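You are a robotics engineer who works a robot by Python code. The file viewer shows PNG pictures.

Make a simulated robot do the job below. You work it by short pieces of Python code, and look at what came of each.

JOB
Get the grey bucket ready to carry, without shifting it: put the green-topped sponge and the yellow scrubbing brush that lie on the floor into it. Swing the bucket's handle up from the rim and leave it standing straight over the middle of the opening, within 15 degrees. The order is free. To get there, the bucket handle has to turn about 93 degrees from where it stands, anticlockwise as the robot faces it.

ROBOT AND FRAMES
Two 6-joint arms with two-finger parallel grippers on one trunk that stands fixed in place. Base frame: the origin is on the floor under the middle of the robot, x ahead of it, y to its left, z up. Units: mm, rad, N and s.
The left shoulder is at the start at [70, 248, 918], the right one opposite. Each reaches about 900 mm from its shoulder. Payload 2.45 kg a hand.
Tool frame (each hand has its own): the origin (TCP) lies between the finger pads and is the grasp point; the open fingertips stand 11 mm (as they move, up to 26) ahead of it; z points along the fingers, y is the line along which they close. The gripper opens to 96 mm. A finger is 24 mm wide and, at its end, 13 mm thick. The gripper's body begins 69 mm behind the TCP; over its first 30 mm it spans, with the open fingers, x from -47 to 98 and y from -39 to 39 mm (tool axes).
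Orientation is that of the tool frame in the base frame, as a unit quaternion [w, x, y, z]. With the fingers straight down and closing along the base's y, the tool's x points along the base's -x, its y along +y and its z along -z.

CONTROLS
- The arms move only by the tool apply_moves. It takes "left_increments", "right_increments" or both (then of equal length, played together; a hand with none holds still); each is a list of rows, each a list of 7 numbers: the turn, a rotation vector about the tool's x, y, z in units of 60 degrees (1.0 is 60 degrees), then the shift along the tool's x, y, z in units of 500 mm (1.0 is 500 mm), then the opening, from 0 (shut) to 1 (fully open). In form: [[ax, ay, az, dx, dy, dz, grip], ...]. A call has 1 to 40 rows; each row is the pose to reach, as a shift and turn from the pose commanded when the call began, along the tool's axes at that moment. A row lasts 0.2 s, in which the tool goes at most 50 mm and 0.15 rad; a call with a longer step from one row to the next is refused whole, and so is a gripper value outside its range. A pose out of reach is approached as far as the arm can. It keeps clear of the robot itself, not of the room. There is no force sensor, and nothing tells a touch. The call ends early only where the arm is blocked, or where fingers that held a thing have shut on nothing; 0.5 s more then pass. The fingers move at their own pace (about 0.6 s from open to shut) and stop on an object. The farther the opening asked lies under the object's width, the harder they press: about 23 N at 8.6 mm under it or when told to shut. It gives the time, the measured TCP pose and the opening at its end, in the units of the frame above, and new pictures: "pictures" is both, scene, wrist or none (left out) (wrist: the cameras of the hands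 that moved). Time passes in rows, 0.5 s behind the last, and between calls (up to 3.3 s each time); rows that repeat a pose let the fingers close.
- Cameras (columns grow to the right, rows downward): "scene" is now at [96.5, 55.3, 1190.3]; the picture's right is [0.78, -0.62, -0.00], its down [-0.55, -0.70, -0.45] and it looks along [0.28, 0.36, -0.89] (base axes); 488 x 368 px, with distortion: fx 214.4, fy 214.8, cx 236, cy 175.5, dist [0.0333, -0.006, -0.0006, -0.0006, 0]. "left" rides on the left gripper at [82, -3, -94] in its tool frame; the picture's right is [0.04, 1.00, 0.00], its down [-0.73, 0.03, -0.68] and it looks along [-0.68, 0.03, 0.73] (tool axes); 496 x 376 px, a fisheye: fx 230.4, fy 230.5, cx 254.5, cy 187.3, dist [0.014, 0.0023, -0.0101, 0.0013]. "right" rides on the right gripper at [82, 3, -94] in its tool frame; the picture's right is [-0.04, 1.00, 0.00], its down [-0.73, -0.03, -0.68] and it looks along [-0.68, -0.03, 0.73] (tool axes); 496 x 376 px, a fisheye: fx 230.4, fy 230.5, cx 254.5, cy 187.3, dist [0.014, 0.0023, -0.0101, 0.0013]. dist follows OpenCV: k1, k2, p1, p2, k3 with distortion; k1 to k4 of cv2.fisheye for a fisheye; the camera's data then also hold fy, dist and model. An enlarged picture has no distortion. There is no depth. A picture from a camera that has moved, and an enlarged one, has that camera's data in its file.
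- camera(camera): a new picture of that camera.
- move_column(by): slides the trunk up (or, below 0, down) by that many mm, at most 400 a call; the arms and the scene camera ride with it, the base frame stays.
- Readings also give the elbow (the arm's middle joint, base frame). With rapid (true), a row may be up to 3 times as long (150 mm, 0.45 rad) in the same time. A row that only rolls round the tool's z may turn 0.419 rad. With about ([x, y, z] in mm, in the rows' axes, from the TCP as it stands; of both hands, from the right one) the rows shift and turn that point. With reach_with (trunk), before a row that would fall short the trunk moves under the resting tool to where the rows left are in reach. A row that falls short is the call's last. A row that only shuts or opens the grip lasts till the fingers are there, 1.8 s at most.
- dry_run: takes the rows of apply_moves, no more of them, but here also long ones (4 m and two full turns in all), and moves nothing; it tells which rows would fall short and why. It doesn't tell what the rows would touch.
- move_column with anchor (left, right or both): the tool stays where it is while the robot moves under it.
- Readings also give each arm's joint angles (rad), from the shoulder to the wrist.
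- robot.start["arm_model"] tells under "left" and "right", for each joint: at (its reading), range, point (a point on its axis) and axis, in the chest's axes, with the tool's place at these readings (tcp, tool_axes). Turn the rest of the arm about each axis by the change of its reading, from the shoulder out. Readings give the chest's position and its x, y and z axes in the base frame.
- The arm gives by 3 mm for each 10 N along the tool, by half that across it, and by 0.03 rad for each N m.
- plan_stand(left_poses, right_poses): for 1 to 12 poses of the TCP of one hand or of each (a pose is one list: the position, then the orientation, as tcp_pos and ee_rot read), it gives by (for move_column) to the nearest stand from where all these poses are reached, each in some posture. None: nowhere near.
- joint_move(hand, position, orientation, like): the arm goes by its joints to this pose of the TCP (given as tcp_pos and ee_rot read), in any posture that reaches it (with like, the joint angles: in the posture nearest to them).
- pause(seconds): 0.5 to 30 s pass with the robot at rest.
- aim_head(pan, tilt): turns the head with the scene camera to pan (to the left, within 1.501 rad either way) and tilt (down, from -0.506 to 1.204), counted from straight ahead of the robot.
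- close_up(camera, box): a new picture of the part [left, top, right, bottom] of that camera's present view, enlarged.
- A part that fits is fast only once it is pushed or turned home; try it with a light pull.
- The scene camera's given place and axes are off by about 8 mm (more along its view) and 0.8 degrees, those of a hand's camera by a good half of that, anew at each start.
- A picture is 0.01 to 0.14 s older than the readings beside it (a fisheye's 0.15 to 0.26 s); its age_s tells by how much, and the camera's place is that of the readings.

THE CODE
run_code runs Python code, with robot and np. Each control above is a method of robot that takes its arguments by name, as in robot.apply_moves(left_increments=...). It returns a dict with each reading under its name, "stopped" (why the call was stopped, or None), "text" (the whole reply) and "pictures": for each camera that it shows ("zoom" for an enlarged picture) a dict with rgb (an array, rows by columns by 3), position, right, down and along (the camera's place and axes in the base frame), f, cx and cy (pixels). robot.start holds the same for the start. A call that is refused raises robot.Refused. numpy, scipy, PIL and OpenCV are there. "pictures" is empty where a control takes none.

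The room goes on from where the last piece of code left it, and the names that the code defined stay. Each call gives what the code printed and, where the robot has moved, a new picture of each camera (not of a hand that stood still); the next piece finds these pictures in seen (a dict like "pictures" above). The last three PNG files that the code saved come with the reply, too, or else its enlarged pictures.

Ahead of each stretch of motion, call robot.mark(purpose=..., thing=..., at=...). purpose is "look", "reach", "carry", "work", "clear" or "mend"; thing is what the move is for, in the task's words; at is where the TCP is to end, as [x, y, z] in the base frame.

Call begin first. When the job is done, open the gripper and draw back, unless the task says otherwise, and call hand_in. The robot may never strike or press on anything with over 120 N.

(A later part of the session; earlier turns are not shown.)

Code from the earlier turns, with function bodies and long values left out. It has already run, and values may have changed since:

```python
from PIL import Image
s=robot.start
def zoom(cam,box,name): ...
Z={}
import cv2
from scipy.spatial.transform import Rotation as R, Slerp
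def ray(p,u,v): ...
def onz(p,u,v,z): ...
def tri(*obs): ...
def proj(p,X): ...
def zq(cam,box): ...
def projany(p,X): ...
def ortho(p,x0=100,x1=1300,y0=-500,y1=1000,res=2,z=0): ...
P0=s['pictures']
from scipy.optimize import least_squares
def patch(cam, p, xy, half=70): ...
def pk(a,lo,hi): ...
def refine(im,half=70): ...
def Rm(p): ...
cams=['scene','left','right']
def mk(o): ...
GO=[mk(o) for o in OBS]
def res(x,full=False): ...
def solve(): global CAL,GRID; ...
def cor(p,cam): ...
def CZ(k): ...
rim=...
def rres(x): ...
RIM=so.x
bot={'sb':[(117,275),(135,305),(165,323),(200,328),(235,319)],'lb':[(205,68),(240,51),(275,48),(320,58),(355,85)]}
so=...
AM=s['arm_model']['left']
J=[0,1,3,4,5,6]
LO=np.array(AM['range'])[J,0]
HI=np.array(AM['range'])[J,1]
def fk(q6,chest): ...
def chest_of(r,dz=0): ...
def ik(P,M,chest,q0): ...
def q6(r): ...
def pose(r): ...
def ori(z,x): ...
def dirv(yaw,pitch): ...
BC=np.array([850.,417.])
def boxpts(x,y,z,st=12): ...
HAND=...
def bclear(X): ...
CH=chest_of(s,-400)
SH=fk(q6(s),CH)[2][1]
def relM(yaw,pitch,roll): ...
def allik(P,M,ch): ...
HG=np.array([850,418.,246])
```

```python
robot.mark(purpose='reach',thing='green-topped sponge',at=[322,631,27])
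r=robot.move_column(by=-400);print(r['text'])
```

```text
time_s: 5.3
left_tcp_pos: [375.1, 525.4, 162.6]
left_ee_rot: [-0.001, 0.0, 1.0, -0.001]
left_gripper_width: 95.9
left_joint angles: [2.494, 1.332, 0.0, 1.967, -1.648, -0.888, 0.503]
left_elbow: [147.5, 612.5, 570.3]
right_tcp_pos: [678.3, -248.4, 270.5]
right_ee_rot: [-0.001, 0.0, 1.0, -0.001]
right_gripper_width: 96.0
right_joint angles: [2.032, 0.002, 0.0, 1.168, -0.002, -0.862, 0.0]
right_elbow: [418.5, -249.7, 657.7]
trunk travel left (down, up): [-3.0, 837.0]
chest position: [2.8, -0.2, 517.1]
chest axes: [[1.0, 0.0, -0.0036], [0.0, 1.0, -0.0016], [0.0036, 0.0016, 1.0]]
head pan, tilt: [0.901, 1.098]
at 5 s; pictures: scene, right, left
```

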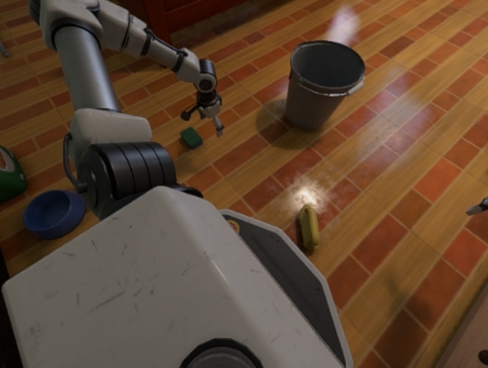

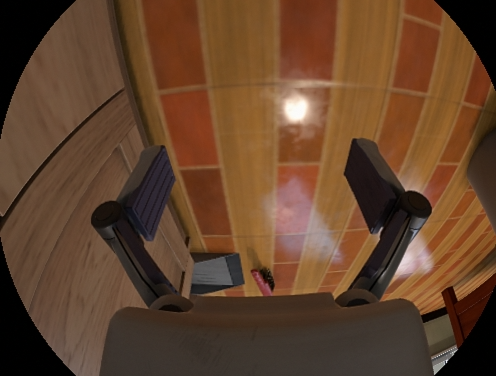

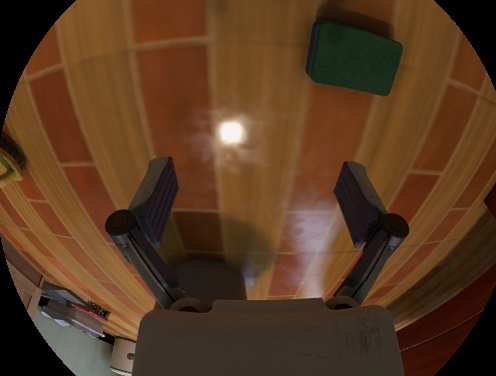

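```python
P1=dict(seen)
def gridpt(g):
    th=GRID[2];Rg=np.array([[np.cos(th),-np.sin(th)],[np.sin(th),np.cos(th)]])
    return GRID[:2]+(1+GRID[3])*Rg@np.array(g,float)
def autoobs(cam,p,maxd=1100):
    pc=cor(p,cam);out=[];ims=[];h,w=p['rgb'].shape[:2]
    for gy in range(-400,1001,200):
        for gx in ([0,400,800] if gy in(800,200,-200,-400) else [100,500,900] if gy in (600,0,400) else []):
            xy=gridpt((gx,gy));X=np.r_[xy,0]
            d=X-pc['position']
            if np.linalg.norm(d[:2])>2.0*abs(d[2]): continue
            C=np.array([[xy[0]+a,xy[1]+b,0] for a in(-70,70) for b in(-70,70)])
            uv=projany(pc,C);u0=projany(pc,X)[0]
            if not(20<u0[0]<w-20 and 20<u0[1]<h-20) or uv.min()<-100: continue
            box=[max(0,int(uv[:,0].min())),max(0,int(uv[:,1].min())),min(w,int(uv[:,0].max())+1),min(h,int(uv[:,1].max())+1)]
            z=cor(zq(cam,box),cam)
            im=ortho(z,xy[0]-70,xy[0]+70,xy[1]-70,xy[1]+70,1)[:140,:140].copy()
            r_,c_,w_=refine(im)
            if abs(w_-93)>2.5 or abs(r_-70)>9 or abs(c_-70)>9: continue
            Xo=np.array([xy[0]+70-r_,xy[1]+70-c_,0]);dd=Rm(pc).T@(Xo-pc['position'])
            out.append((cam,np.array(p['position']),Rm(p),dd/np.linalg.norm(dd),np.array([gx,gy],float)))
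            print(cam,gx,gy,Xo[:2]-xy,round(w_,1))
            cv2.circle(im,(int(round(c_)),int(round(r_))),3,(0,255,255));ims.append(im)
    return out,ims
new=[];ims=[]
for c in cams:
    a,b=autoobs(c,P1[c]);new+=a;ims+=b
while len(ims)%8: ims.append(np.zeros_like(ims[0]))
Image.fromarray(np.vstack([np.hstack(ims[i:i+8]) for i in range(0,len(ims),8)])).save('pat.png')
Z['lsp1']=zoom('left',[295,5,415,110],'lsp1')
Z['sbr1']=zoom('scene',[280,197,340,258],'sbr1')
```

```text
scene 0 -400 [ 0.102 -0.15 ] 93.7
scene 0 -200 [-0.099  0.223] 92.8
scene 400 -200 [0.762 0.277] 93.4
scene 100 0 [-0.517  0.507] 94.3
scene 500 0 [0.369 0.019] 93.6
scene 900 0 [1.442 0.112] 93.1
scene 0 200 [ 0.051 -0.324] 95.5
scene 400 200 [0.309 0.172] 93.3
scene 800 200 [0.847 0.648] 92.0
scene 100 400 [-0.763  0.763] 93.4
scene 900 400 [ 0.417 -0.018] 92.8
scene 100 600 [-0.302  0.011] 93.7
scene 400 800 [0.122 0.891] 93.2
left 0 200 [0.877 3.821] 92.5
left 100 400 [-0.067  3.599] 91.3
left 100 600 [0.585 2.121] 95.4
left 0 800 [0.943 2.568] 93.7
right 400 -400 [ 0.338 -1.652] 93.5
right 400 -200 [ 0.303 -0.879] 93.6
right 800 -200 [ 0.758 -0.736] 93.8
right 100 0 [-1.19  -1.047] 93.2
right 400 200 [-0.574 -1.05 ] 93.0
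lsp1 (496, 496, 3) {'position': array([294.3, 521.8, 258.3]), 'right': array([-0.039,  0.999, -0.   ]), 'down': array([0.734, 0.029, 0.679]), 'along': array([ 0.678,  0.026, -0.735]), 'f': 516.7, 'cx': -95.4, 'cy': 674.3, 'age_s': 0.244}
sbr1 (372, 488, 3) {'position': array([ 95. ,  54.6, 790.3]), 'right': array([ 0.784, -0.621, -0.002]), 'down': array([-0.555, -0.698, -0.452]), 'along': array([ 0.28 ,  0.355, -0.892]), 'f': 1318.1, 'cx': -208.1, 'cy': -131.1, 'age_s': 0.03}
at 5 s; pictures: pat.png, lsp1.png, sbr1.png
```

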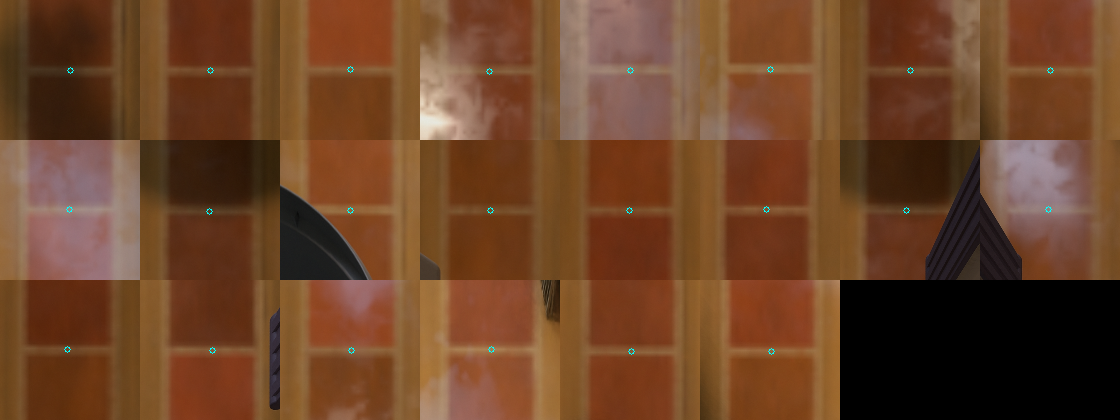

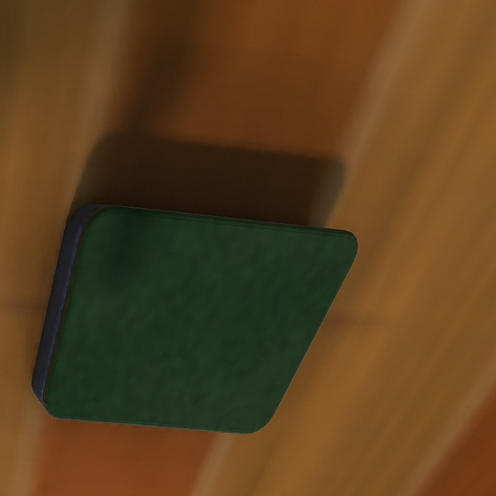

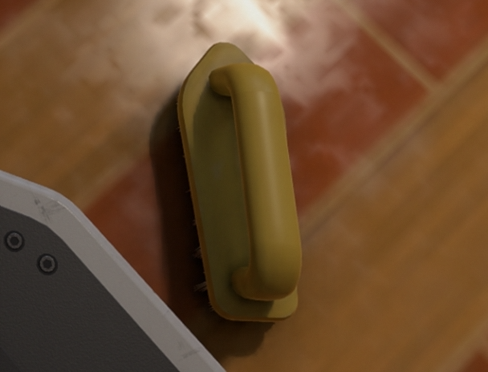

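```python
GO+=new;xx=solve()
cs=np.array([onz(CZ('lsp1'),u,v,32) for u,v in[(262,436),(364,235),(93,205),(41,415)]]);print(cs,cs.mean(0))
SP=cs.mean(0);ld=(cs[0]+cs[1]-cs[2]-cs[3])/2;print(ld,np.linalg.norm(cs[0]+cs[3]-cs[1]-cs[2])/2)
from scipy.interpolate import PchipInterpolator,CubicSpline
def sm(t): t=np.clip(t,0,1);return t*t*(3-2*t)
def slerp(A,B,t): return A@R.from_rotvec(t*R.from_matrix(A.T@B).as_rotvec()).as_matrix()
def bez(pts,t):
    p=np.array(pts,float)
    while len(p)>1: p=(1-t)*p[:-1]+t*p[1:]
    return p[0]
def timed(f,v=42,w=.13,ra=2.5,rd=3.5):
    ss=np.linspace(0,1,401);ps=[f(t) for t in ss]
    d=[max(np.linalg.norm(a[0]-b[0])/v,R.from_matrix(a[1].T@b[1]).magnitude()/w,1e-6) for a,b in zip(ps,ps[1:])]
    L=np.r_[0,np.cumsum(d)];n=int(np.ceil(L[-1]+(ra+rd)/2))
    tt=np.linspace(0,n,n*50+1);vv=np.minimum(1,np.minimum(tt/ra,(n-tt)/rd));c=np.r_[0,np.cumsum((vv[1:]+vv[:-1])/2)];c*=L[-1]/c[-1]
    return [f(np.interp(x,L,ss)) for x in c[50::50]]
def torows(way,base):
    P,M=base
    return [[*map(float,R.from_matrix(M.T@m).as_rotvec()/(np.pi/3)),*map(float,M.T@(p-P)/500),float(g)] for p,m,g in way]
def check(way,r,step=2,q=None):
    q=q6(r) if q is None else q;ch=chest_of(r)
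    for i,(p,m,g) in enumerate(way):
        q2,e=ik(p,m,ch,q);dq=np.abs(q2-q).max();q=q2
        if i%step==0 or i==len(way)-1 or e>1: print(i,p.round(0),q.round(2),'err %.1f dq %.2f clr %.0f g %.2f'%(e,dq,bclear(p+HAND@m.T),g))
    return q
def go(way,**k):
    global r
    r=robot.apply_moves(left_increments=torows(way,pose(r)),**k)
    P,M=pose(r);print('stopped',r['stopped'],'tcp',P,'err',P-way[-1][0],R.from_matrix(M@way[-1][1].T).as_rotvec(),'w',r['left_gripper_width'],q6(r),r['chest position'])
P,M=pose(r);Pg=np.r_[SP[:2],29];Mg=ori([0,0,-1],-ld)
way=timed(lambda t:(bez([P,np.r_[Pg[:2],150],np.r_[Pg[:2],110],Pg],t),slerp(M,Mg,1-(1-min(t/.7,1))**2),1.0))
check(way,r);print(robot.dry_run(left_increments=torows(way,pose(r)))['text'])
```

```text
scene [ 1.659 -3.699 -6.214] [0.449 1.037 0.58 ]
left [-1.029 -5.475 -0.489] [-0.07   0.765  0.768]
right [1.083 1.528 8.266] [-0.176  0.03   0.448]
grid [479.437  35.208  -0.005   0.001] [2.577 2.229 0.004 0.001] rms 0.5216159414324677
[[357.573 676.628  32.   ]
 [293.513 678.14   32.   ]
 [289.665 585.287  32.   ]
 [352.541 582.236  32.   ]] [323.323 630.573  32.   ]
[ 4.441 93.622  0.   ] 63.50876238377776
0 [374. 527. 162.] [ 2.48  1.32  1.95 -1.63 -0.87  0.51] err 0.0 dq 0.02 clr 285 g 1.00
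2 [367. 541. 160.] [ 2.61  1.49  1.93 -1.7  -1.05  0.63] err 0.0 dq 0.13 clr 290 g 1.00
3 [363. 550. 159.] [ 2.67  1.57  1.91 -1.73 -1.14  0.71] err 3.1 dq 0.09 clr 295 g 1.00
4 [359. 558. 157.] [ 2.66  1.57  1.88 -1.72 -1.14  0.81] err 6.5 dq 0.10 clr 301 g 1.00
5 [355. 566. 155.] [ 2.65  1.57  1.86 -1.71 -1.14  0.91] err 9.6 dq 0.10 clr 305 g 1.00
6 [351. 575. 152.] [ 2.64  1.57  1.83 -1.7  -1.13  1.01] err 12.4 dq 0.10 clr 307 g 1.00
7 [347. 583. 149.] [ 2.63  1.57  1.81 -1.69 -1.12  1.1 ] err 14.7 dq 0.10 clr 310 g 1.00
8 [343. 591. 146.] [ 2.62  1.57  1.78 -1.68 -1.11  1.2 ] err 16.6 dq 0.10 clr 315 g 1.00
9 [339. 598. 141.] [ 2.6   1.57  1.75 -1.67 -1.1   1.3 ] err 17.9 dq 0.10 clr 321 g 1.00
10 [335. 606. 135.] [ 2.58  1.57  1.73 -1.66 -1.08  1.39] err 18.4 dq 0.10 clr 330 g 1.00
11 [332. 613. 127.] [ 2.55  1.57  1.7  -1.65 -1.04  1.49] err 17.7 dq 0.10 clr 336 g 1.00
12 [328. 621. 114.] [ 2.51  1.57  1.67 -1.64 -0.99  1.58] err 14.4 dq 0.10 clr 345 g 1.00
14 [323. 630.  52.] [ 2.68  1.87  1.59 -1.88 -1.11  1.54] err 0.0 dq 0.30 clr 363 g 1.00
16 [323. 631.  29.] [ 2.76  1.98  1.53 -1.97 -1.17  1.49] err 0.0 dq 0.02 clr 363 g 1.00
left hand would fall short: row 4, 5, 6, 7, 8, 9, 10, 11, 12, 13, 14 (row 4: the arm can't take that pose from this posture; short by 10.0 mm and 0.105 rad; another posture of the arm reaches the last pose; with reach_with the robot looks for a place from which the rows are in reach)
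at 5 s; pictures: scene
```

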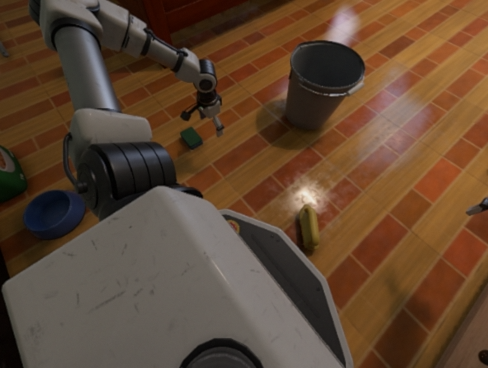

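```python
lu=ld/np.linalg.norm(ld)
for tilt in(10,15):
    Mg=ori(np.array([0,0,-1])+np.tan(np.radians(tilt))*lu,-lu);Pg=np.r_[SP[:2],29]-2*lu
    way=timed(lambda t:(bez([P,np.r_[Pg[:2],125]-28*lu,np.r_[Pg[:2],90]-14*lu,Pg],t),slerp(M,Mg,1-(1-min(t/.7,1))**2),1.0),v=30)
    check(way,r,1);print(robot.dry_run(left_increments=torows(way,pose(r)))['text'])
```

```text
0 [374. 527. 162.] [ 2.48  1.32  1.95 -1.64 -0.87  0.52] err 0.0 dq 0.02 clr 285 g 1.00
1 [371. 531. 160.] [ 2.5   1.37  1.95 -1.68 -0.91  0.59] err 0.0 dq 0.07 clr 287 g 1.00
2 [367. 537. 157.] [ 2.58  1.47  1.96 -1.75 -1.01  0.69] err 0.0 dq 0.10 clr 290 g 1.00
3 [363. 543. 153.] [ 2.64  1.57  1.95 -1.82 -1.11  0.8 ] err 2.3 dq 0.10 clr 295 g 1.00
4 [358. 550. 149.] [ 2.63  1.57  1.94 -1.84 -1.1   0.93] err 5.1 dq 0.13 clr 301 g 1.00
5 [354. 556. 145.] [ 2.61  1.57  1.94 -1.86 -1.1   1.06] err 7.4 dq 0.13 clr 306 g 1.00
6 [350. 563. 141.] [ 2.59  1.57  1.93 -1.88 -1.09  1.19] err 9.2 dq 0.13 clr 308 g 1.00
7 [346. 569. 136.] [ 2.57  1.57  1.92 -1.9  -1.08  1.32] err 10.4 dq 0.13 clr 310 g 1.00
8 [342. 576. 131.] [ 2.55  1.57  1.91 -1.92 -1.07  1.45] err 11.0 dq 0.13 clr 315 g 1.00
9 [338. 583. 125.] [ 2.53  1.57  1.9  -1.94 -1.05  1.58] err 10.8 dq 0.13 clr 321 g 1.00
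10 [334. 590. 117.] [ 2.5   1.57  1.88 -1.96 -1.04  1.71] err 9.7 dq 0.13 clr 329 g 1.00
11 [330. 598. 108.] [ 2.47  1.57  1.86 -1.98 -1.01  1.84] err 7.3 dq 0.13 clr 337 g 1.00
12 [326. 608.  92.] [ 2.43  1.57  1.83 -2.   -0.95  1.96] err 1.6 dq 0.12 clr 347 g 1.00
13 [323. 619.  66.] [ 2.62  1.83  1.76 -2.12 -1.14  1.81] err 0.0 dq 0.26 clr 351 g 1.00
14 [323. 625.  45.] [ 2.69  1.94  1.7  -2.18 -1.19  1.72] err 0.0 dq 0.11 clr 352 g 1.00
15 [323. 628.  33.] [ 2.73  1.99  1.66 -2.22 -1.21  1.68] err 0.0 dq 0.05 clr 352 g 1.00
16 [323. 629.  29.] [ 2.74  2.01  1.65 -2.23 -1.21  1.66] err 0.0 dq 0.02 clr 353 g 1.00
left hand would fall short: row 4, 5, 6, 7, 8, 9, 10, 11, 12, 13 (row 4: the arm can't take that pose from this posture; short by 6.0 mm and 0.087 rad; another posture of the arm reaches the last pose; with reach_with the robot looks for a place from which the rows are in reach)
0 [374. 527. 162.] [ 2.48  1.32  1.95 -1.64 -0.87  0.52] err 0.0 dq 0.02 clr 285 g 1.00
1 [371. 531. 160.] [ 2.51  1.38  1.96 -1.69 -0.92  0.6 ] err 0.0 dq 0.08 clr 287 g 1.00
2 [367. 537. 157.] [ 2.6   1.51  1.97 -1.79 -1.05  0.7 ] err 0.0 dq 0.13 clr 291 g 1.00
3 [363. 543. 153.] [ 2.64  1.57  1.97 -1.85 -1.11  0.82] err 3.1 dq 0.12 clr 296 g 1.00
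4 [358. 550. 149.] [ 2.62  1.57  1.96 -1.88 -1.1   0.96] err 5.9 dq 0.14 clr 302 g 1.00
5 [354. 556. 145.] [ 2.6   1.57  1.96 -1.92 -1.1   1.11] err 8.1 dq 0.14 clr 307 g 1.00
6 [350. 563. 141.] [ 2.58  1.57  1.96 -1.95 -1.09  1.25] err 9.6 dq 0.14 clr 308 g 1.00
7 [346. 569. 136.] [ 2.56  1.57  1.96 -1.99 -1.09  1.39] err 10.3 dq 0.14 clr 311 g 1.00
8 [342. 576. 131.] [ 2.54  1.57  1.95 -2.02 -1.08  1.53] err 10.3 dq 0.14 clr 315 g 1.00
9 [338. 583. 125.] [ 2.52  1.57  1.94 -2.05 -1.07  1.67] err 9.4 dq 0.14 clr 321 g 1.00
10 [334. 590. 117.] [ 2.49  1.57  1.93 -2.08 -1.06  1.81] err 7.6 dq 0.14 clr 328 g 1.00
11 [330. 598. 108.] [ 2.46  1.57  1.91 -2.1  -1.04  1.94] err 4.4 dq 0.13 clr 337 g 1.00
12 [326. 608.  92.] [ 2.53  1.69  1.88 -2.17 -1.12  1.98] err 0.0 dq 0.12 clr 347 g 1.00
13 [323. 619.  66.] [ 2.65  1.88  1.8  -2.26 -1.22  1.87] err 0.0 dq 0.19 clr 348 g 1.00
14 [323. 625.  45.] [ 2.7   1.98  1.74 -2.32 -1.25  1.78] err 0.0 dq 0.10 clr 349 g 1.00
15 [323. 628.  33.] [ 2.73  2.03  1.7  -2.35 -1.26  1.74] err 0.0 dq 0.05 clr 349 g 1.00
16 [323. 629.  29.] [ 2.74  2.05  1.69 -2.36 -1.26  1.73] err 0.0 dq 0.02 clr 349 g 1.00
left hand would fall short: row 4, 5, 6, 7, 8, 9, 10, 11, 12, 13 (row 4: the arm can't take that pose from this posture; short by 7.0 mm and 0.105 rad; another posture of the arm reaches the last pose; with reach_with the robot looks for a place from which the rows are in reach)
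at 5 s; pictures: scene
```

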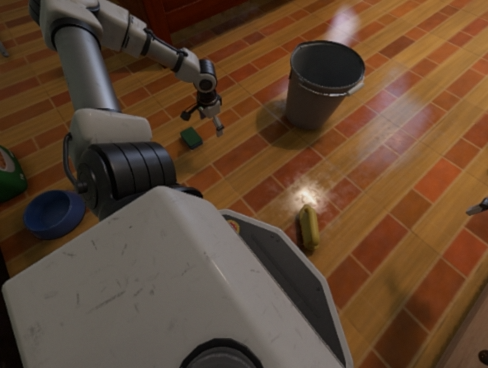

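```python
Pg=np.r_[SP[:2],29];Mg=ori([0,0,-1],-ld);ch=chest_of(r)
qg,e=ik(Pg,Mg,ch,np.array([1.826,1.148,1.528,-1.009,-0.275,1.427]));qp,e2=ik(Pg+[0,0,15],Mg,ch,qg);print(qg,qp,e,e2)
q0=ik(P,M,ch,q6(r))[0];dq=(qp-qg)/15
def f(t):
    q=bez([q0,qg+dq*100,qg+dq*55,qg],t);p,m,_=fk(q,ch);return p,slerp(m,m,0),1.0
way=timed(f,v=22)
check(way,r,1);print([np.degrees(np.arccos(-m[2,2].clip(-1,1))).round(0) for p,m,g in way]);print(robot.dry_run(left_increments=torows(way,pose(r)))['text'])
```

```text
[ 1.85   1.162  1.533 -1.047 -0.296  1.404] [ 1.952  1.23   1.569 -1.224 -0.382  1.518] 1.947280579611632e-12 2.085834376911726e-13
0 [376. 527. 162.] [ 2.47  1.31  1.95 -1.63 -0.86  0.52] err 0.0 dq 0.03 clr 284 g 1.00
1 [377. 533. 160.] [ 2.47  1.32  1.94 -1.66 -0.86  0.59] err 0.0 dq 0.07 clr 282 g 1.00
2 [380. 542. 156.] [ 2.47  1.35  1.93 -1.7  -0.86  0.7 ] err 0.0 dq 0.12 clr 281 g 1.00
3 [382. 552. 153.] [ 2.48  1.37  1.91 -1.74 -0.86  0.82] err 0.0 dq 0.12 clr 281 g 1.00
4 [383. 561. 149.] [ 2.48  1.39  1.9  -1.77 -0.85  0.94] err 0.0 dq 0.12 clr 283 g 1.00
5 [384. 570. 144.] [ 2.47  1.4   1.88 -1.81 -0.85  1.06] err 0.0 dq 0.12 clr 284 g 1.00
6 [384. 580. 139.] [ 2.47  1.42  1.86 -1.84 -0.84  1.18] err 0.0 dq 0.12 clr 283 g 1.00
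7 [383. 589. 134.] [ 2.46  1.44  1.85 -1.86 -0.83  1.29] err 0.0 dq 0.11 clr 284 g 1.00
8 [380. 597. 128.] [ 2.45  1.45  1.83 -1.88 -0.82  1.4 ] err 0.0 dq 0.11 clr 289 g 1.00
9 [377. 606. 120.] [ 2.43  1.46  1.8  -1.89 -0.8   1.51] err 0.0 dq 0.11 clr 296 g 1.00
10 [371. 614. 112.] [ 2.4   1.46  1.78 -1.88 -0.77  1.61] err 0.0 dq 0.10 clr 307 g 1.00
11 [362. 622. 101.] [ 2.36  1.46  1.75 -1.85 -0.73  1.69] err 0.0 dq 0.09 clr 321 g 1.00
12 [349. 628.  88.] [ 2.29  1.43  1.7  -1.76 -0.67  1.74] err 0.0 dq 0.09 clr 337 g 1.00
13 [335. 631.  73.] [ 2.18  1.37  1.65 -1.6  -0.58  1.72] err 0.0 dq 0.16 clr 355 g 1.00
14 [325. 631.  55.] [ 2.04  1.29  1.6  -1.37 -0.46  1.61] err 0.0 dq 0.23 clr 362 g 1.00
15 [323. 630.  41.] [ 1.93  1.21  1.56 -1.18 -0.36  1.49] err 0.0 dq 0.19 clr 363 g 1.00
16 [323. 630.  32.] [ 1.87  1.17  1.54 -1.08 -0.31  1.42] err 0.0 dq 0.10 clr 363 g 1.00
17 [323. 631.  29.] [ 1.85  1.16  1.53 -1.05 -0.3   1.4 ] err 0.0 dq 0.03 clr 363 g 1.00
[np.float64(0.0), np.float64(1.0), np.float64(3.0), np.float64(4.0), np.float64(6.0), np.float64(7.0), np.float64(8.0), np.float64(9.0), np.float64(10.0), np.float64(10.0), np.float64(10.0), np.float64(9.0), np.float64(7.0), np.float64(4.0), np.float64(1.0), np.float64(0.0), np.float64(0.0), np.float64(0.0)]
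every row is in reach
at 5 s; pictures: scene
```

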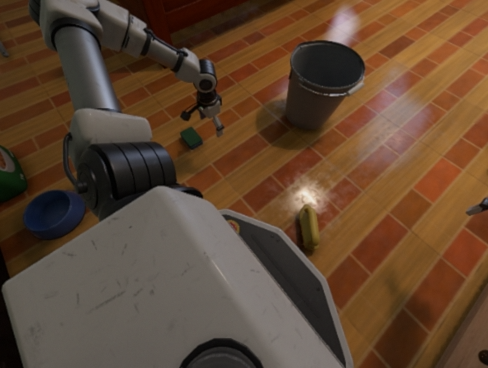

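```python
robot.mark(purpose='reach',thing='green-topped sponge',at=Pg.tolist())
go(way)
```

```text
stopped None tcp [323.3 630.4  30.7] err [-0.023 -0.173  1.7  ] [ 0.     0.    -0.005] w 95.9 [ 1.874  1.182  1.55  -1.131 -0.307  1.464] [2.8, -0.1, 517.2]
at 10 s; pictures: scene, left
```

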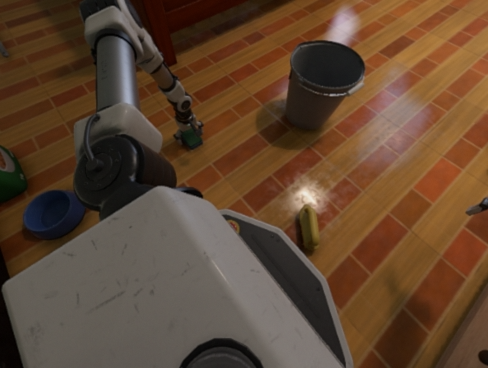

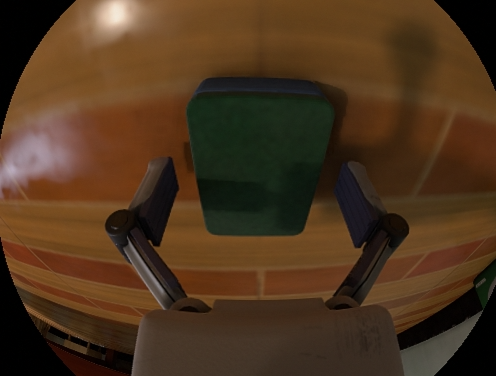

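```python
P2=dict(seen)
Z['lsp2']=zoom('left',[140,60,380,260],'lsp2')
robot.mark(purpose='reach',thing='green-topped sponge',at=[323,630,28])
P,M=pose(r)
go([(np.r_[P[:2],28],M,.8),(np.r_[P[:2],28],M,56/96)])
```

```text
lsp2 (496, 496, 3) {'position': array([322.3, 547.5, 125.2]), 'right': array([-1.   ,  0.012,  0.   ]), 'down': array([0.009, 0.734, 0.679]), 'along': array([ 0.008,  0.679, -0.734]), 'f': 384.7, 'cx': 233.7, 'cy': 311.0, 'age_s': 0.246}
stopped None tcp [323.4 630.8  29. ] err [0.1 0.4 1. ] [0.   0.   0.01] w 58.1 [ 1.861  1.171  1.545 -1.096 -0.295  1.449] [2.7, -0.2, 517.3]
at 11 s; pictures: scene, left, lsp2.png
```

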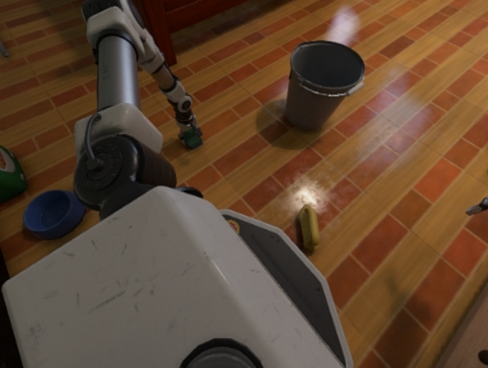

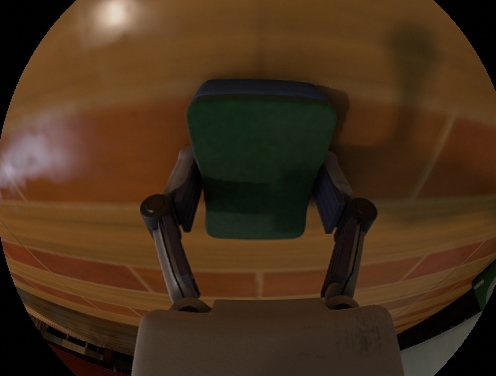

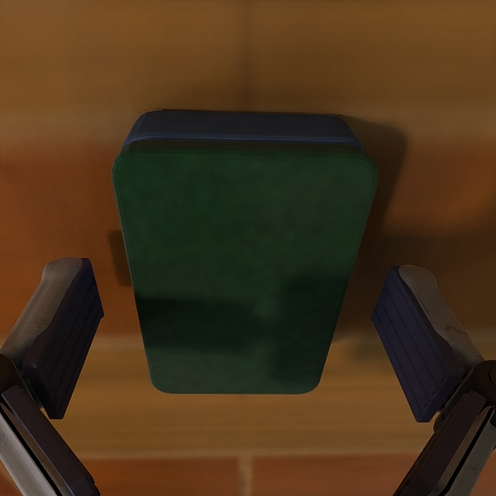

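```python
print(np.array([onz(CZ('lsp2'),u,v,32) for u,v in[(149,393),(319,393),(384,155),(108,150)]]))
ch=chest_of(r);SH=fk(q6(r),ch)[2][1];P,M=pose(r)
Mr=relM(12.2,55,-115);Pr=SH+680*dirv(12.2,9.3)+206.6*Mr[:,2];print(Pr,bclear(Pr+HAND@Mr.T))
q0=ik(P,M,ch,q6(r))[0];qr=ik(Pr,Mr,ch,np.array([1.67,.218,.6,0,-.46,2]))[0]
q1=ik(np.array([400,610,170]),slerp(M,Mr,.15),ch,np.array([2.2,1.1,1.6,-1.3,-.7,1.5]))
q2=ik(np.array([680,480,480]),slerp(M,Mr,.9),ch,np.array([2.2,.5,1.2,-.5,-.7,1.8]))
q3=ik(np.array([800,412,430]),Mr,ch,qr);print(q0,q1,q2,q3,qr)
def jpath(qs,g):
    def f(t):
        p,m,_=fk(bez(qs,t),ch);return p,slerp(m,m,0),(g(t) if callable(g) else g)
    return f
way=timed(jpath([q0,q1[0],q2[0],q3[0],qr],56/96),rd=5)
check(way,r,1)
SPP=boxpts((-48,48),(-33,33),(-3,30))
print([round(bclear(p+SPP@m.T)) for p,m,g in way],[round((p+SPP@m.T)[:,2].min()) for p,m,g in way])
print(robot.dry_run(left_increments=torows(way,pose(r)))['text'])
```

```text
[[356.627 669.68   32.   ]
 [289.096 672.368  32.   ]
 [286.958 577.986  32.   ]
 [350.678 575.577  32.   ]]
[841.025 413.356 238.472] 20.500709318304217
[ 1.848  1.16   1.531 -1.04  -0.295  1.403] (array([ 2.715,  1.571,  1.705, -1.638, -1.058,  1.779]), np.float64(0.9060702638705321)) (array([ 2.53 ,  0.49 ,  1.41 , -0.537, -0.555,  2.127]), np.float64(3.8308126300926966e-13)) (array([ 2.157,  0.247,  0.981, -0.217, -0.557,  2.119]), np.float64(1.7773138588846234e-13)) [ 1.646  0.216  0.522 -0.024 -0.512  2.016]
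0 [327. 630.  36.] [ 1.89  1.18  1.54 -1.07 -0.33  1.42] err 0.0 dq 0.03 clr 359 g 0.58
1 [341. 627.  57.] [ 1.99  1.22  1.56 -1.13 -0.42  1.47] err 0.0 dq 0.10 clr 347 g 0.58
2 [365. 625.  87.] [ 2.12  1.24  1.57 -1.18 -0.52  1.54] err 0.0 dq 0.13 clr 324 g 0.58
3 [393. 624. 119.] [ 2.22  1.24  1.58 -1.2  -0.59  1.61] err 0.0 dq 0.10 clr 293 g 0.58
4 [420. 625. 150.] [ 2.3   1.21  1.57 -1.19 -0.64  1.67] err 0.0 dq 0.08 clr 265 g 0.58
5 [446. 626. 182.] [ 2.35  1.17  1.56 -1.16 -0.67  1.72] err 0.0 dq 0.06 clr 242 g 0.58
6 [472. 626. 214.] [ 2.39  1.12  1.54 -1.12 -0.69  1.78] err 0.0 dq 0.05 clr 219 g 0.58
7 [499. 626. 246.] [ 2.41  1.05  1.51 -1.06 -0.7   1.82] err 0.0 dq 0.06 clr 202 g 0.58
8 [525. 623. 277.] [ 2.43  0.98  1.48 -0.99 -0.7   1.87] err 0.0 dq 0.07 clr 187 g 0.58
9 [553. 617. 307.] [ 2.43  0.9   1.44 -0.92 -0.69  1.91] err 0.0 dq 0.08 clr 177 g 0.58
10 [583. 608. 335.] [ 2.41  0.82  1.39 -0.83 -0.68  1.95] err 0.0 dq 0.08 clr 165 g 0.58
11 [614. 596. 359.] [ 2.39  0.74  1.34 -0.75 -0.67  1.98] err 0.0 dq 0.09 clr 154 g 0.58
12 [647. 579. 378.] [ 2.36  0.65  1.28 -0.65 -0.65  2.01] err 0.0 dq 0.09 clr 139 g 0.58
13 [680. 559. 392.] [ 2.31  0.57  1.21 -0.56 -0.63  2.03] err 0.0 dq 0.09 clr 117 g 0.58
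14 [713. 536. 398.] [ 2.25  0.49  1.14 -0.47 -0.6   2.05] err 0.0 dq 0.09 clr 94 g 0.58
15 [746. 510. 396.] [ 2.18  0.42  1.06 -0.38 -0.58  2.06] err 0.0 dq 0.09 clr 80 g 0.58
16 [776. 484. 385.] [ 2.1   0.36  0.97 -0.3  -0.57  2.07] err 0.0 dq 0.09 clr 66 g 0.58
17 [801. 459. 365.] [ 2.01  0.3   0.87 -0.22 -0.55  2.07] err 0.0 dq 0.10 clr 59 g 0.58
18 [822. 438. 335.] [ 1.91  0.26  0.77 -0.15 -0.54  2.06] err 0.0 dq 0.10 clr 48 g 0.58
19 [834. 424. 303.] [ 1.82  0.24  0.68 -0.1  -0.53  2.05] err 0.0 dq 0.10 clr 36 g 0.58
20 [839. 417. 275.] [ 1.74  0.23  0.61 -0.06 -0.52  2.03] err 0.0 dq 0.08 clr 25 g 0.58
21 [841. 415. 255.] [ 1.69  0.22  0.56 -0.04 -0.52  2.02] err 0.0 dq 0.05 clr 25 g 0.58
22 [841. 414. 243.] [ 1.66  0.22  0.53 -0.03 -0.51  2.02] err 0.0 dq 0.03 clr 23 g 0.58
23 [841. 413. 238.] [ 1.65  0.22  0.52 -0.02 -0.51  2.02] err 0.0 dq 0.01 clr 21 g 0.58
[412, 396, 363, 326, 290, 258, 228, 200, 174, 153, 135, 121, 108, 94, 91, 83, 65, 48, 53, 56, 62, 63, 62, 61] [6, 26, 55, 85, 116, 148, 179, 210, 241, 269, 295, 318, 335, 347, 351, 348, 335, 313, 283, 250, 222, 202, 189, 185]
every row is in reach
at 11 s; pictures: scene
```

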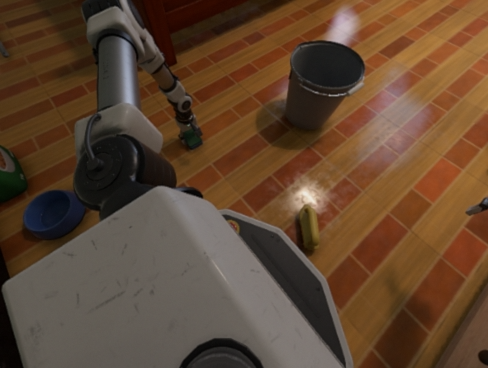

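```python
robot.mark(purpose='carry',thing='green-topped sponge',at=Pr.tolist())
go(way)
```

```text
stopped None tcp [838.9 408.7 238.7] err [-2.125 -4.656  0.228] [-0.001  0.    -0.01 ] w 57.6 [ 1.698  0.213  0.628 -0.044 -0.452  2.026] [3.4, 0.6, 517.6]
at 16 s; pictures: scene, left
```

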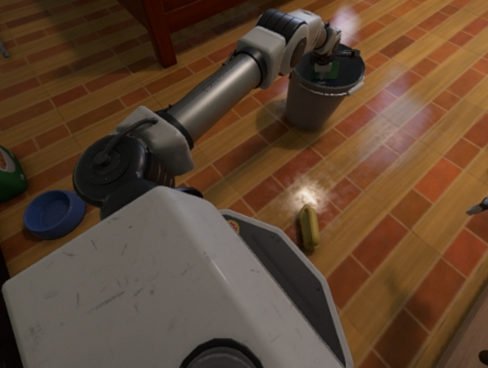

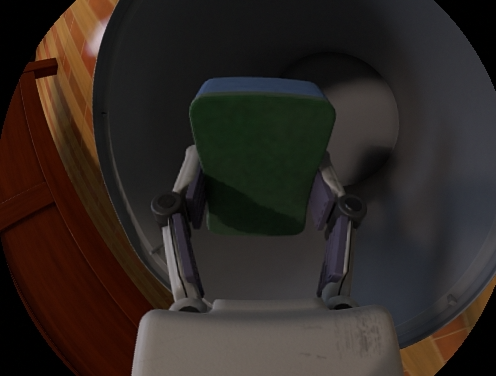

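```python
P3=dict(seen)
P,M=pose(r)
robot.mark(purpose='clear',thing='green-topped sponge',at=P.tolist())
go([(P,M,1.0)])
Z['sbr2']=zoom('scene',[280,197,340,258],'sbr2')
```

```text
stopped None tcp [837.7 409.  238.8] err [-1.2  0.3  0.1] [-0.001  0.     0.003] w 95.8 [ 1.702  0.213  0.632 -0.044 -0.452  2.025] [3.4, 0.6, 517.6]
sbr2 (372, 488, 3) {'position': array([ 96.4,  53.8, 790.3]), 'right': array([ 0.784, -0.621, -0.004]), 'down': array([-0.555, -0.698, -0.452]), 'along': array([ 0.278,  0.356, -0.892]), 'f': 1318.1, 'cx': -208.1, 'cy': -131.1, 'age_s': 0.023}
at 17 s; pictures: scene, left, sbr2.png
```

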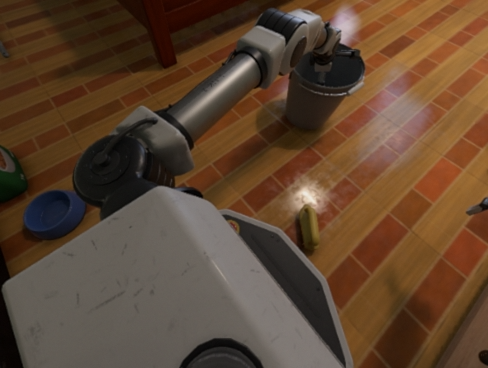

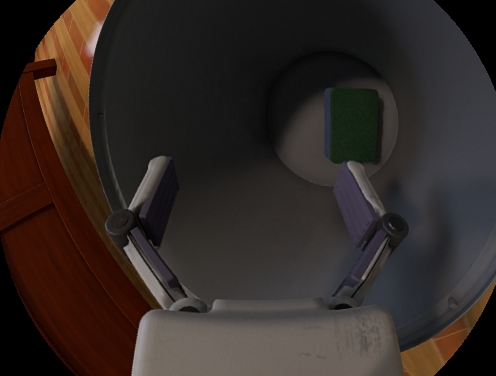

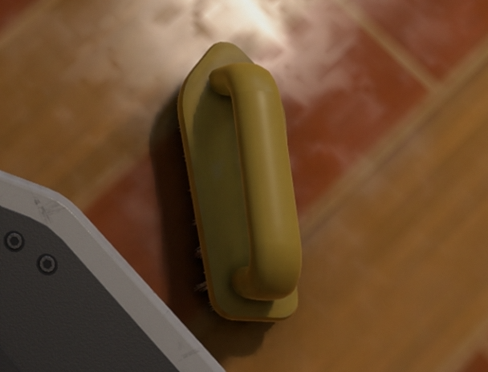

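```python
P4=dict(seen)
def camray(k,u,v):
    p=Z[k];d=np.array([(u-p['cx'])/p['f'],(v-p['cy'])/p['f'],1]);return {'s':'scene','l':'left','r':'right'}[k[0]],np.array(p['position']),Rm(p),d/np.linalg.norm(d)
TIES=[]
for a,b,c,d in zip([(222,98),(146,147),(221,248),(299,197)],[(312,401),(353,210),(128,187),(108,381)],[(262,436),(364,235),(93,205),(41,415)],[(149,393),(319,393),(384,155),(108,150)]):
    TIES.append([camray('ssp',*a),camray('lsp',*b),camray('lsp1',*c),camray('lsp2',*d)])
# nominal hand camera in the tool frame
P,M=pose(r);CT=(M.T@(P4['left']['position']-P),M.T@Rm(P4['left']));print(CT)
FING=[(camray('lsp2',*a)[3],camray('lsp2',*b)[3]) for a,b in[((90,258),(392,266)),((104,315),(372,322)),((61,418),(421,425))]]
def tri2(rs):
    A=np.zeros((3,3));b=np.zeros(3)
    for o,d in rs: N=np.eye(3)-np.outer(d,d);A+=N;b+=N@o
    X=np.linalg.solve(A,b);return X,np.concatenate([np.cross(X-o,d) for o,d in rs])
res0=res
def fingpts(c):
    o=np.array([82,-3,-94.])+CT[1]@c[:3];Mx=CT[1]@R.from_rotvec(c[3:]).as_matrix();out=[]
    for a,b in FING:
        a=Mx@a;b=Mx@b;out.append((o+a*(-48-o[1])/a[1],o+b*(48-o[1])/b[1]))
    return np.array(out)
def res(x,full=False):
    if full: return res0(x,True)
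    out=list(res0(x))
    for T in TIES:
        rs=[]
        for cam,pos,Mc,d in T:
            c=x[6*cams.index(cam):][:6];rs.append((pos+Mc@c[:3],Mc@R.from_rotvec(c[3:]).apply(d)))
        out+=list(tri2(rs)[1]/1.0)
    F=fingpts(x[6:12]);out+=list((F[:,0]-F[:,1])[:,[0,2]].ravel()/1.5)
    return np.array(out)
print(fingpts(CAL['left']))
xx=solve();print(fingpts(CAL['left']))
print('brush tip',tri((CZ('sbr'),231,56),(CZ('lbr'),422,392),(CZ('sbr1'),221,42)))
print('handle rear',tri((CZ('sbr'),258,255),(CZ('lbr'),196,262),(CZ('sbr1'),276,270)))
print('handle front',tri((CZ('sbr'),252,105),(CZ('lbr'),340,368),(CZ('sbr1'),256,95)))
print('corner',tri((CZ('sbr'),214,292),(CZ('lbr'),209,222),(CZ('sbr1'),217,314)))
print('corner2',onz(CZ('sbr1'),295,314,32),onz(CZ('sbr1'),178,100,32),onz(CZ('sbr1'),285,105,32))
# bar axis from its silhouettes
def plane(k,a,b):
    o,d1=ray(CZ(k),*a);_,d2=ray(CZ(k),*b);n=np.cross(d1,d2);return o,n/np.linalg.norm(n)
o,n=plane('lbr',(215,281),(310,350))
for uv in[(258,115),(273,240)]:
    o2,d=ray(CZ('sbr1'),*uv);X=o2+d*((o-o2)@n)/(d@n);print('bar',X,'dia',49/1318*((X-o2)@CZ('sbr1')['along']))
print('grip a',tri((CZ('sb'),299,256),(CZ('rb2'),147,232)))
print('grip b',tri((CZ('sb'),349,217),(CZ('rb2'),81,332)))
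print('pivot',tri((CZ('sb'),145,216),(CZ('rb2'),490,67),(CZ('lb'),235,193)))
print('base',[onz(cor(P1['scene'],'scene')|{},*uv,z) for uv in[(320,275)] for z in(100,200,300)])
```

```text
(array([ 83.484,  -4.679, -95.217]), array([[ 0.037, -0.733, -0.679],
       [ 0.999,  0.028,  0.024],
       [ 0.002, -0.68 ,  0.734]]))
[[[  9.621 -48.     17.218]
  [ 18.604  48.      3.482]]

 [[-15.914 -48.     16.257]
  [ -4.179  48.      2.388]]

 [[-10.398 -48.    -31.395]
  [ -0.635  48.    -38.963]]]
scene [ 7.346 -2.681 -6.8  ] [0.452 0.959 0.416]
left [-4.465 -3.649  1.236] [-0.065  0.861  0.639]
right [-1.515  5.053 11.505] [-0.185  0.144  0.324]
grid [483.389  32.01   -0.002   0.001] [1.482 0.62  0.003 0.001] rms 0.5289457641662212
[[[ 12.431 -48.      9.418]
  [ 12.017  48.      9.239]]

 [[-11.412 -48.      8.691]
  [-12.033  48.      7.959]]

 [[ -6.289 -48.    -35.584]
  [ -8.276  48.    -35.853]]]
brush tip (array([486.457,  92.141,  34.132]), [0.5, 1.6, 1.7])
handle rear (array([392.734, -14.804,  67.179]), [3.0, 4.1, 1.8])
handle front (array([460.008,  56.755,  70.082]), [1.8, 0.4, 1.5])
corner (array([365.371, -14.411,  32.665]), [0.8, 2.1, 1.3])
corner2 [398.131 -42.024  32.   ] [438.158  84.4    32.   ] [485.952  41.656  32.   ]
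bar [446.385  47.869  78.239] dia 27.554954806660643
bar [405.707  -4.623  65.196] dia 26.852583771134757
grip a (array([810.243, 270.786, 239.326]), [0.3, 0.3])
grip b (array([894.409, 269.762, 239.725]), [1.4, 1.4])
pivot (array([708.538, 417.527, 246.607]), [0.4, 1.5, 1.1])
base [array([317.494, -89.072, 100.   ]), array([286.364, -69.208, 200.   ]), array([255.234, -49.344, 300.   ])]
at 17 s; pictures: none, as the robot has not moved
```

```python
BC=np.array([853.,414.5])
ch=chest_of(r);P,M=pose(r)
Mb=ori(dirv(48.5,122),-dirv(48.5,0));BAR=np.array([431,26,70.]);Pb=BAR-4*Mb[:,2]
q0=ik(P,M,ch,q6(r))[0]
qb,e=ik(Pb,Mb,ch,np.array([1.771,-0.381,1.614,1.054,-0.653,0.175]))
q1=ik(np.array([790,405,410]),M,ch,q0)
q2=ik(np.array([610,290,470]),slerp(M,Mb,.25),ch,np.array([2.4,0,1.5,.2,-.6,1.5]))
q3=ik(Pb-150*Mb[:,2],Mb,ch,qb);print(qb,e,q1,q2,q3)
way=timed(jpath([q0,q1[0],q2[0],q3[0],qb],lambda t:1-.3*sm((t-.3)/.4)),rd=5)
check(way,r,1)
print(robot.dry_run(left_increments=torows(way,pose(r)))['text'])
```

```text
[ 1.752 -0.349  1.579  1.033 -0.685  0.199] 5.253886748670007e-13 (array([ 2.174,  0.246,  1.082, -0.247, -0.473,  2.151]), np.float64(4.045963680790896e-13)) (array([ 2.674,  0.212,  1.806,  0.007, -0.43 ,  1.722]), np.float64(2.8895020947943445e-13)) (array([ 2.032, -0.207,  1.65 ,  0.773, -0.864,  0.359]), np.float64(4.959420417212433e-13))
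0 [837. 409. 247.] [ 1.7   0.21  0.62 -0.04 -0.47  2.02] err 0.0 dq 0.02 clr 17 g 1.00
1 [834. 409. 271.] [ 1.77  0.22  0.69 -0.06 -0.47  2.03] err 0.0 dq 0.07 clr 15 g 1.00
2 [824. 402. 308.] [ 1.89  0.22  0.82 -0.09 -0.47  2.03] err 0.0 dq 0.13 clr 24 g 1.00
3 [805. 387. 340.] [ 2.01  0.22  0.97 -0.09 -0.47  2.  ] err 0.0 dq 0.15 clr 33 g 1.00
4 [778. 363. 359.] [ 2.12  0.2   1.11 -0.07 -0.48  1.92] err 0.0 dq 0.15 clr 42 g 1.00
5 [749. 336. 366.] [ 2.19  0.18  1.24 -0.02 -0.5   1.82] err 0.0 dq 0.13 clr 61 g 1.00
6 [720. 308. 362.] [ 2.24  0.16  1.34  0.04 -0.52  1.7 ] err 0.0 dq 0.12 clr 74 g 0.97
7 [693. 283. 352.] [ 2.26  0.12  1.42  0.11 -0.54  1.57] err 0.0 dq 0.13 clr 76 g 0.92
8 [667. 258. 337.] [ 2.27  0.09  1.48  0.18 -0.56  1.44] err 0.0 dq 0.13 clr 76 g 0.86
9 [642. 235. 319.] [ 2.26  0.05  1.53  0.26 -0.59  1.31] err 0.0 dq 0.14 clr 93 g 0.81
10 [618. 212. 299.] [ 2.24  0.01  1.57  0.34 -0.61  1.17] err 0.0 dq 0.14 clr 121 g 0.76
11 [594. 188. 276.] [ 2.21 -0.03  1.6   0.43 -0.64  1.03] err 0.0 dq 0.14 clr 147 g 0.72
12 [571. 165. 251.] [ 2.16 -0.07  1.62  0.51 -0.66  0.89] err 0.0 dq 0.14 clr 164 g 0.70
13 [549. 142. 226.] [ 2.11 -0.12  1.63  0.6  -0.69  0.75] err 0.0 dq 0.14 clr 183 g 0.70
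14 [528. 119. 200.] [ 2.05 -0.16  1.63  0.69 -0.7   0.62] err 0.0 dq 0.13 clr 197 g 0.70
15 [507.  97. 173.] [ 1.99 -0.21  1.63  0.77 -0.72  0.5 ] err 0.0 dq 0.12 clr 205 g 0.70
16 [485.  76. 146.] [ 1.93 -0.25  1.62  0.85 -0.73  0.4 ] err 0.0 dq 0.11 clr 211 g 0.70
17 [466.  57. 121.] [ 1.87 -0.29  1.61  0.92 -0.72  0.31] err 0.0 dq 0.09 clr 220 g 0.70
18 [451.  43. 101.] [ 1.82 -0.31  1.6   0.97 -0.71  0.25] err 0.0 dq 0.06 clr 231 g 0.70
19 [441.  34.  86.] [ 1.78 -0.33  1.59  1.   -0.7   0.22] err 0.0 dq 0.04 clr 241 g 0.70
20 [434.  29.  77.] [ 1.76 -0.34  1.58  1.03 -0.69  0.2 ] err 0.0 dq 0.02 clr 247 g 0.70
21 [432.  28.  73.] [ 1.75 -0.35  1.58  1.03 -0.69  0.2 ] err 0.0 dq 0.01 clr 250 g 0.70
every row is in reach
at 17 s; pictures: scene
```

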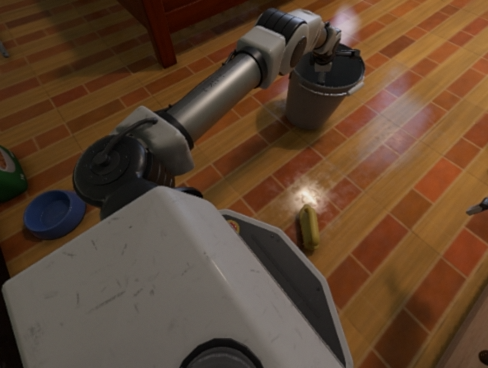

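```python
q1=ik(np.array([815,412,415]),M,ch,q0)
way=timed(jpath([q0,q1[0],q2[0],q3[0],ik(Pb-3*Mb[:,2],Mb,ch,qb)[0]],lambda t:1-.3*sm(t/.4)),rd=5)
print([round(bclear(p+HAND@m.T)) for p,m,g in way])
t=robot.dry_run(left_increments=torows(way,pose(r)))['text'];print(t)
assert 'every row' in t
robot.mark(purpose='reach',thing='yellow scrubbing brush',at=Pb.tolist())
go(way)
```

```text
[17, 18, 30, 41, 44, 60, 72, 75, 74, 91, 120, 146, 162, 181, 196, 205, 211, 220, 230, 239, 246, 248]
every row is in reach
stopped None tcp [436.4  29.3  72.7] err [ 2.942  0.522 -3.236] [ 0.003 -0.003  0.005] w 66.4 [ 1.758 -0.347  1.581  1.033 -0.679  0.201] [1.9, 0.7, 517.5]
at 22 s; pictures: scene, left
```

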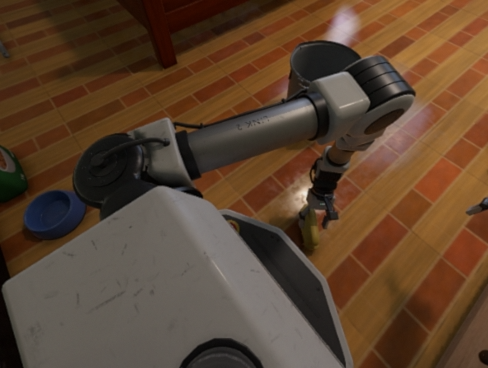

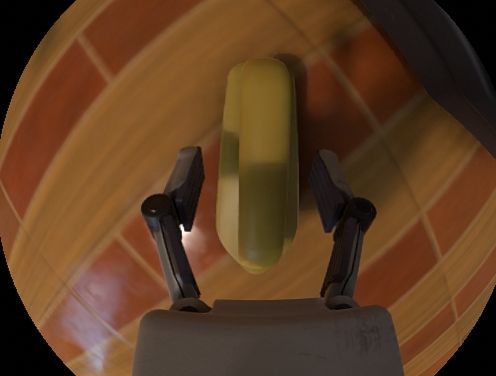

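```python
P5=dict(seen)
a,b=autoobs('left',P5['left'])
P,M=pose(r);Pc=P+2*M[:,1]-3*dirv(48.5,0)
robot.mark(purpose='reach',thing='yellow scrubbing brush',at=Pc.tolist())
go([(Pc,M,.5),(Pc,M,.15)])
```

```text
left 0 -200 [ 1.809 -0.706] 92.1
left 100 0 [ 0.681 -1.654] 92.2
stopped None tcp [431.9  29.7  73. ] err [-1.008  1.329  0.301] [ 0.003  0.001 -0.004] w 25.1 [ 1.758 -0.353  1.592  1.042 -0.677  0.192] [1.8, 0.6, 517.6]
at 23 s; pictures: scene, left, 100_zoom.png, 101_zoom.png, 102_zoom.png
```

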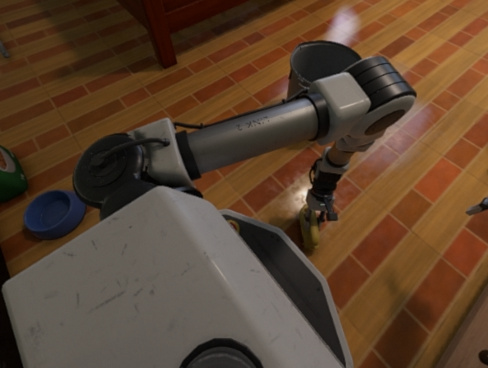

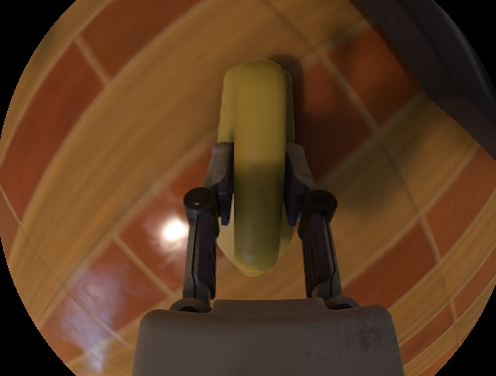

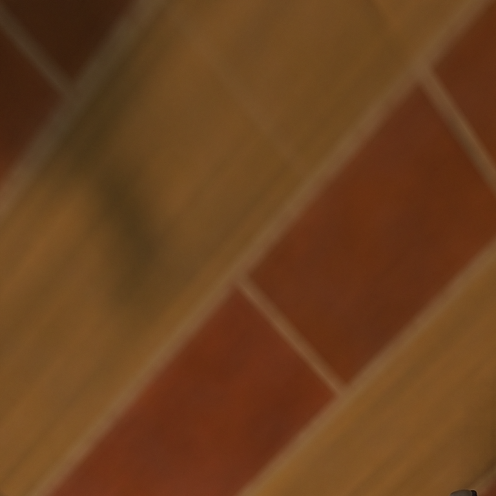

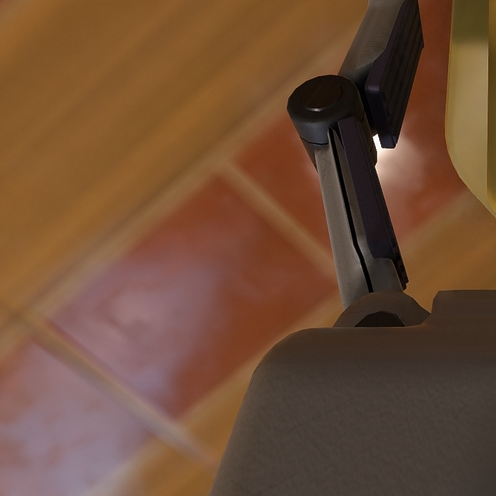

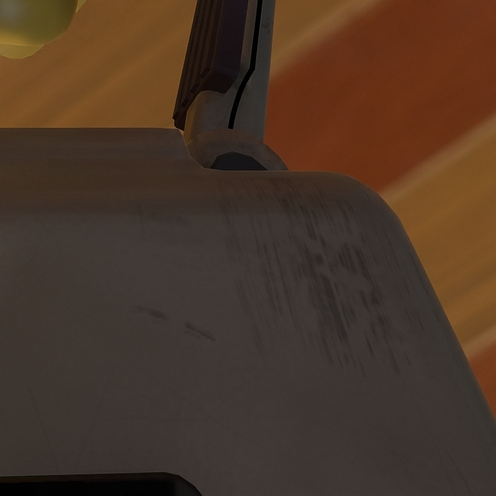

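```python
GO+=a;xx=solve()
ch=chest_of(r);P,M=pose(r)
u=dirv(49,0);v=dirv(139,0)
loc=np.vstack([boxpts((-78,55),(-30,30),(0,36)),boxpts((55,84),(-10,10),(0,36)),boxpts((-68,55),(-13,13),(36,84))])
BW=np.array([431,29,0])+loc@np.array([u,v,[0,0,1]]);BT=(BW-P)@M;COM=(np.array([428,25,38])-P)@M
H2=np.vstack([boxpts((-47,40),(-39,39),(-150,-69)),boxpts((62,105),(-20,20),(-120,-76)),boxpts((40,90),(-8,8),(-150,-105)),
   boxpts((-15,15),(-65,65),(-50,-10)),boxpts((-12,12),(-52,52),(-15,24)),boxpts((-45,45),(-45,45),(-250,-150))])
out=[]
for roll in range(-130,-59,10):
  for pitch in range(50,72,2):
    for yaw in (6,12,18):
      for ay in(11.5,12.5,13.5):
        for ap in np.arange(7,13,.75):
            m=relM(yaw,pitch,roll);p=SH+681*dirv(ay,ap)+206.6*m[:,2]
            B=p+BT@m.T;fr=np.linalg.norm(B[:,:2]-BC,axis=1).max()
            if fr>94: continue
            c=bclear(p+H2@m.T)
            if c>16: out.append(((p+m@COM)[2],roll,pitch,yaw,ay,ap,fr,c,bclear(B),B[:,2].min()))
out=np.array(sorted(out));print(out[:12].round(1))
```

```text
scene [ 8.712 -2.789 -7.351] [0.455 0.917 0.336]
left [-4.588 -3.374  1.189] [-0.08   0.91   0.567]
right [-1.901  6.45  12.56 ] [-0.191  0.217  0.267]
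grid [484.628  31.661  -0.001   0.002] [0.509 0.428 0.001 0.001] rms 0.5407371370850331
[[ 198.3 -110.    56.     6.    11.5   10.    88.9   16.5   30.   132.1]
 [ 199.6 -100.    56.     6.    11.5   10.    88.9   18.9   30.7  128.6]
 [ 201.8 -120.    54.     6.    11.5   10.    91.3   16.5   26.   141.8]
 [ 202.7 -110.    58.     6.    11.5    9.2   91.8   16.1   27.4  135.5]
 [ 203.  -110.    54.     6.    11.5   10.    92.1   20.5   25.   137.8]
 [ 203.9 -100.    58.     6.    11.5    9.2   90.9   16.7   29.2  132.2]
 [ 204.3 -100.    54.     6.    11.5   10.    92.4   21.4   24.5  134.1]
 [ 204.9 -130.    56.     6.    11.5    9.2   87.4   16.1   30.8  148.7]
 [ 205.1  -90.    58.     6.    11.5    9.2   89.8   16.8   31.3  129.3]
 [ 205.5 -130.    52.    12.    11.5   10.    93.6   16.6   24.5  152.4]
 [ 205.9 -120.    56.     6.    11.5    9.2   88.1   19.    31.2  144.7]
 [ 207.1 -110.    56.     6.    11.5    9.2   88.6   21.    31.2  140.9]]
at 23 s; pictures: none, as the robot has not moved
```

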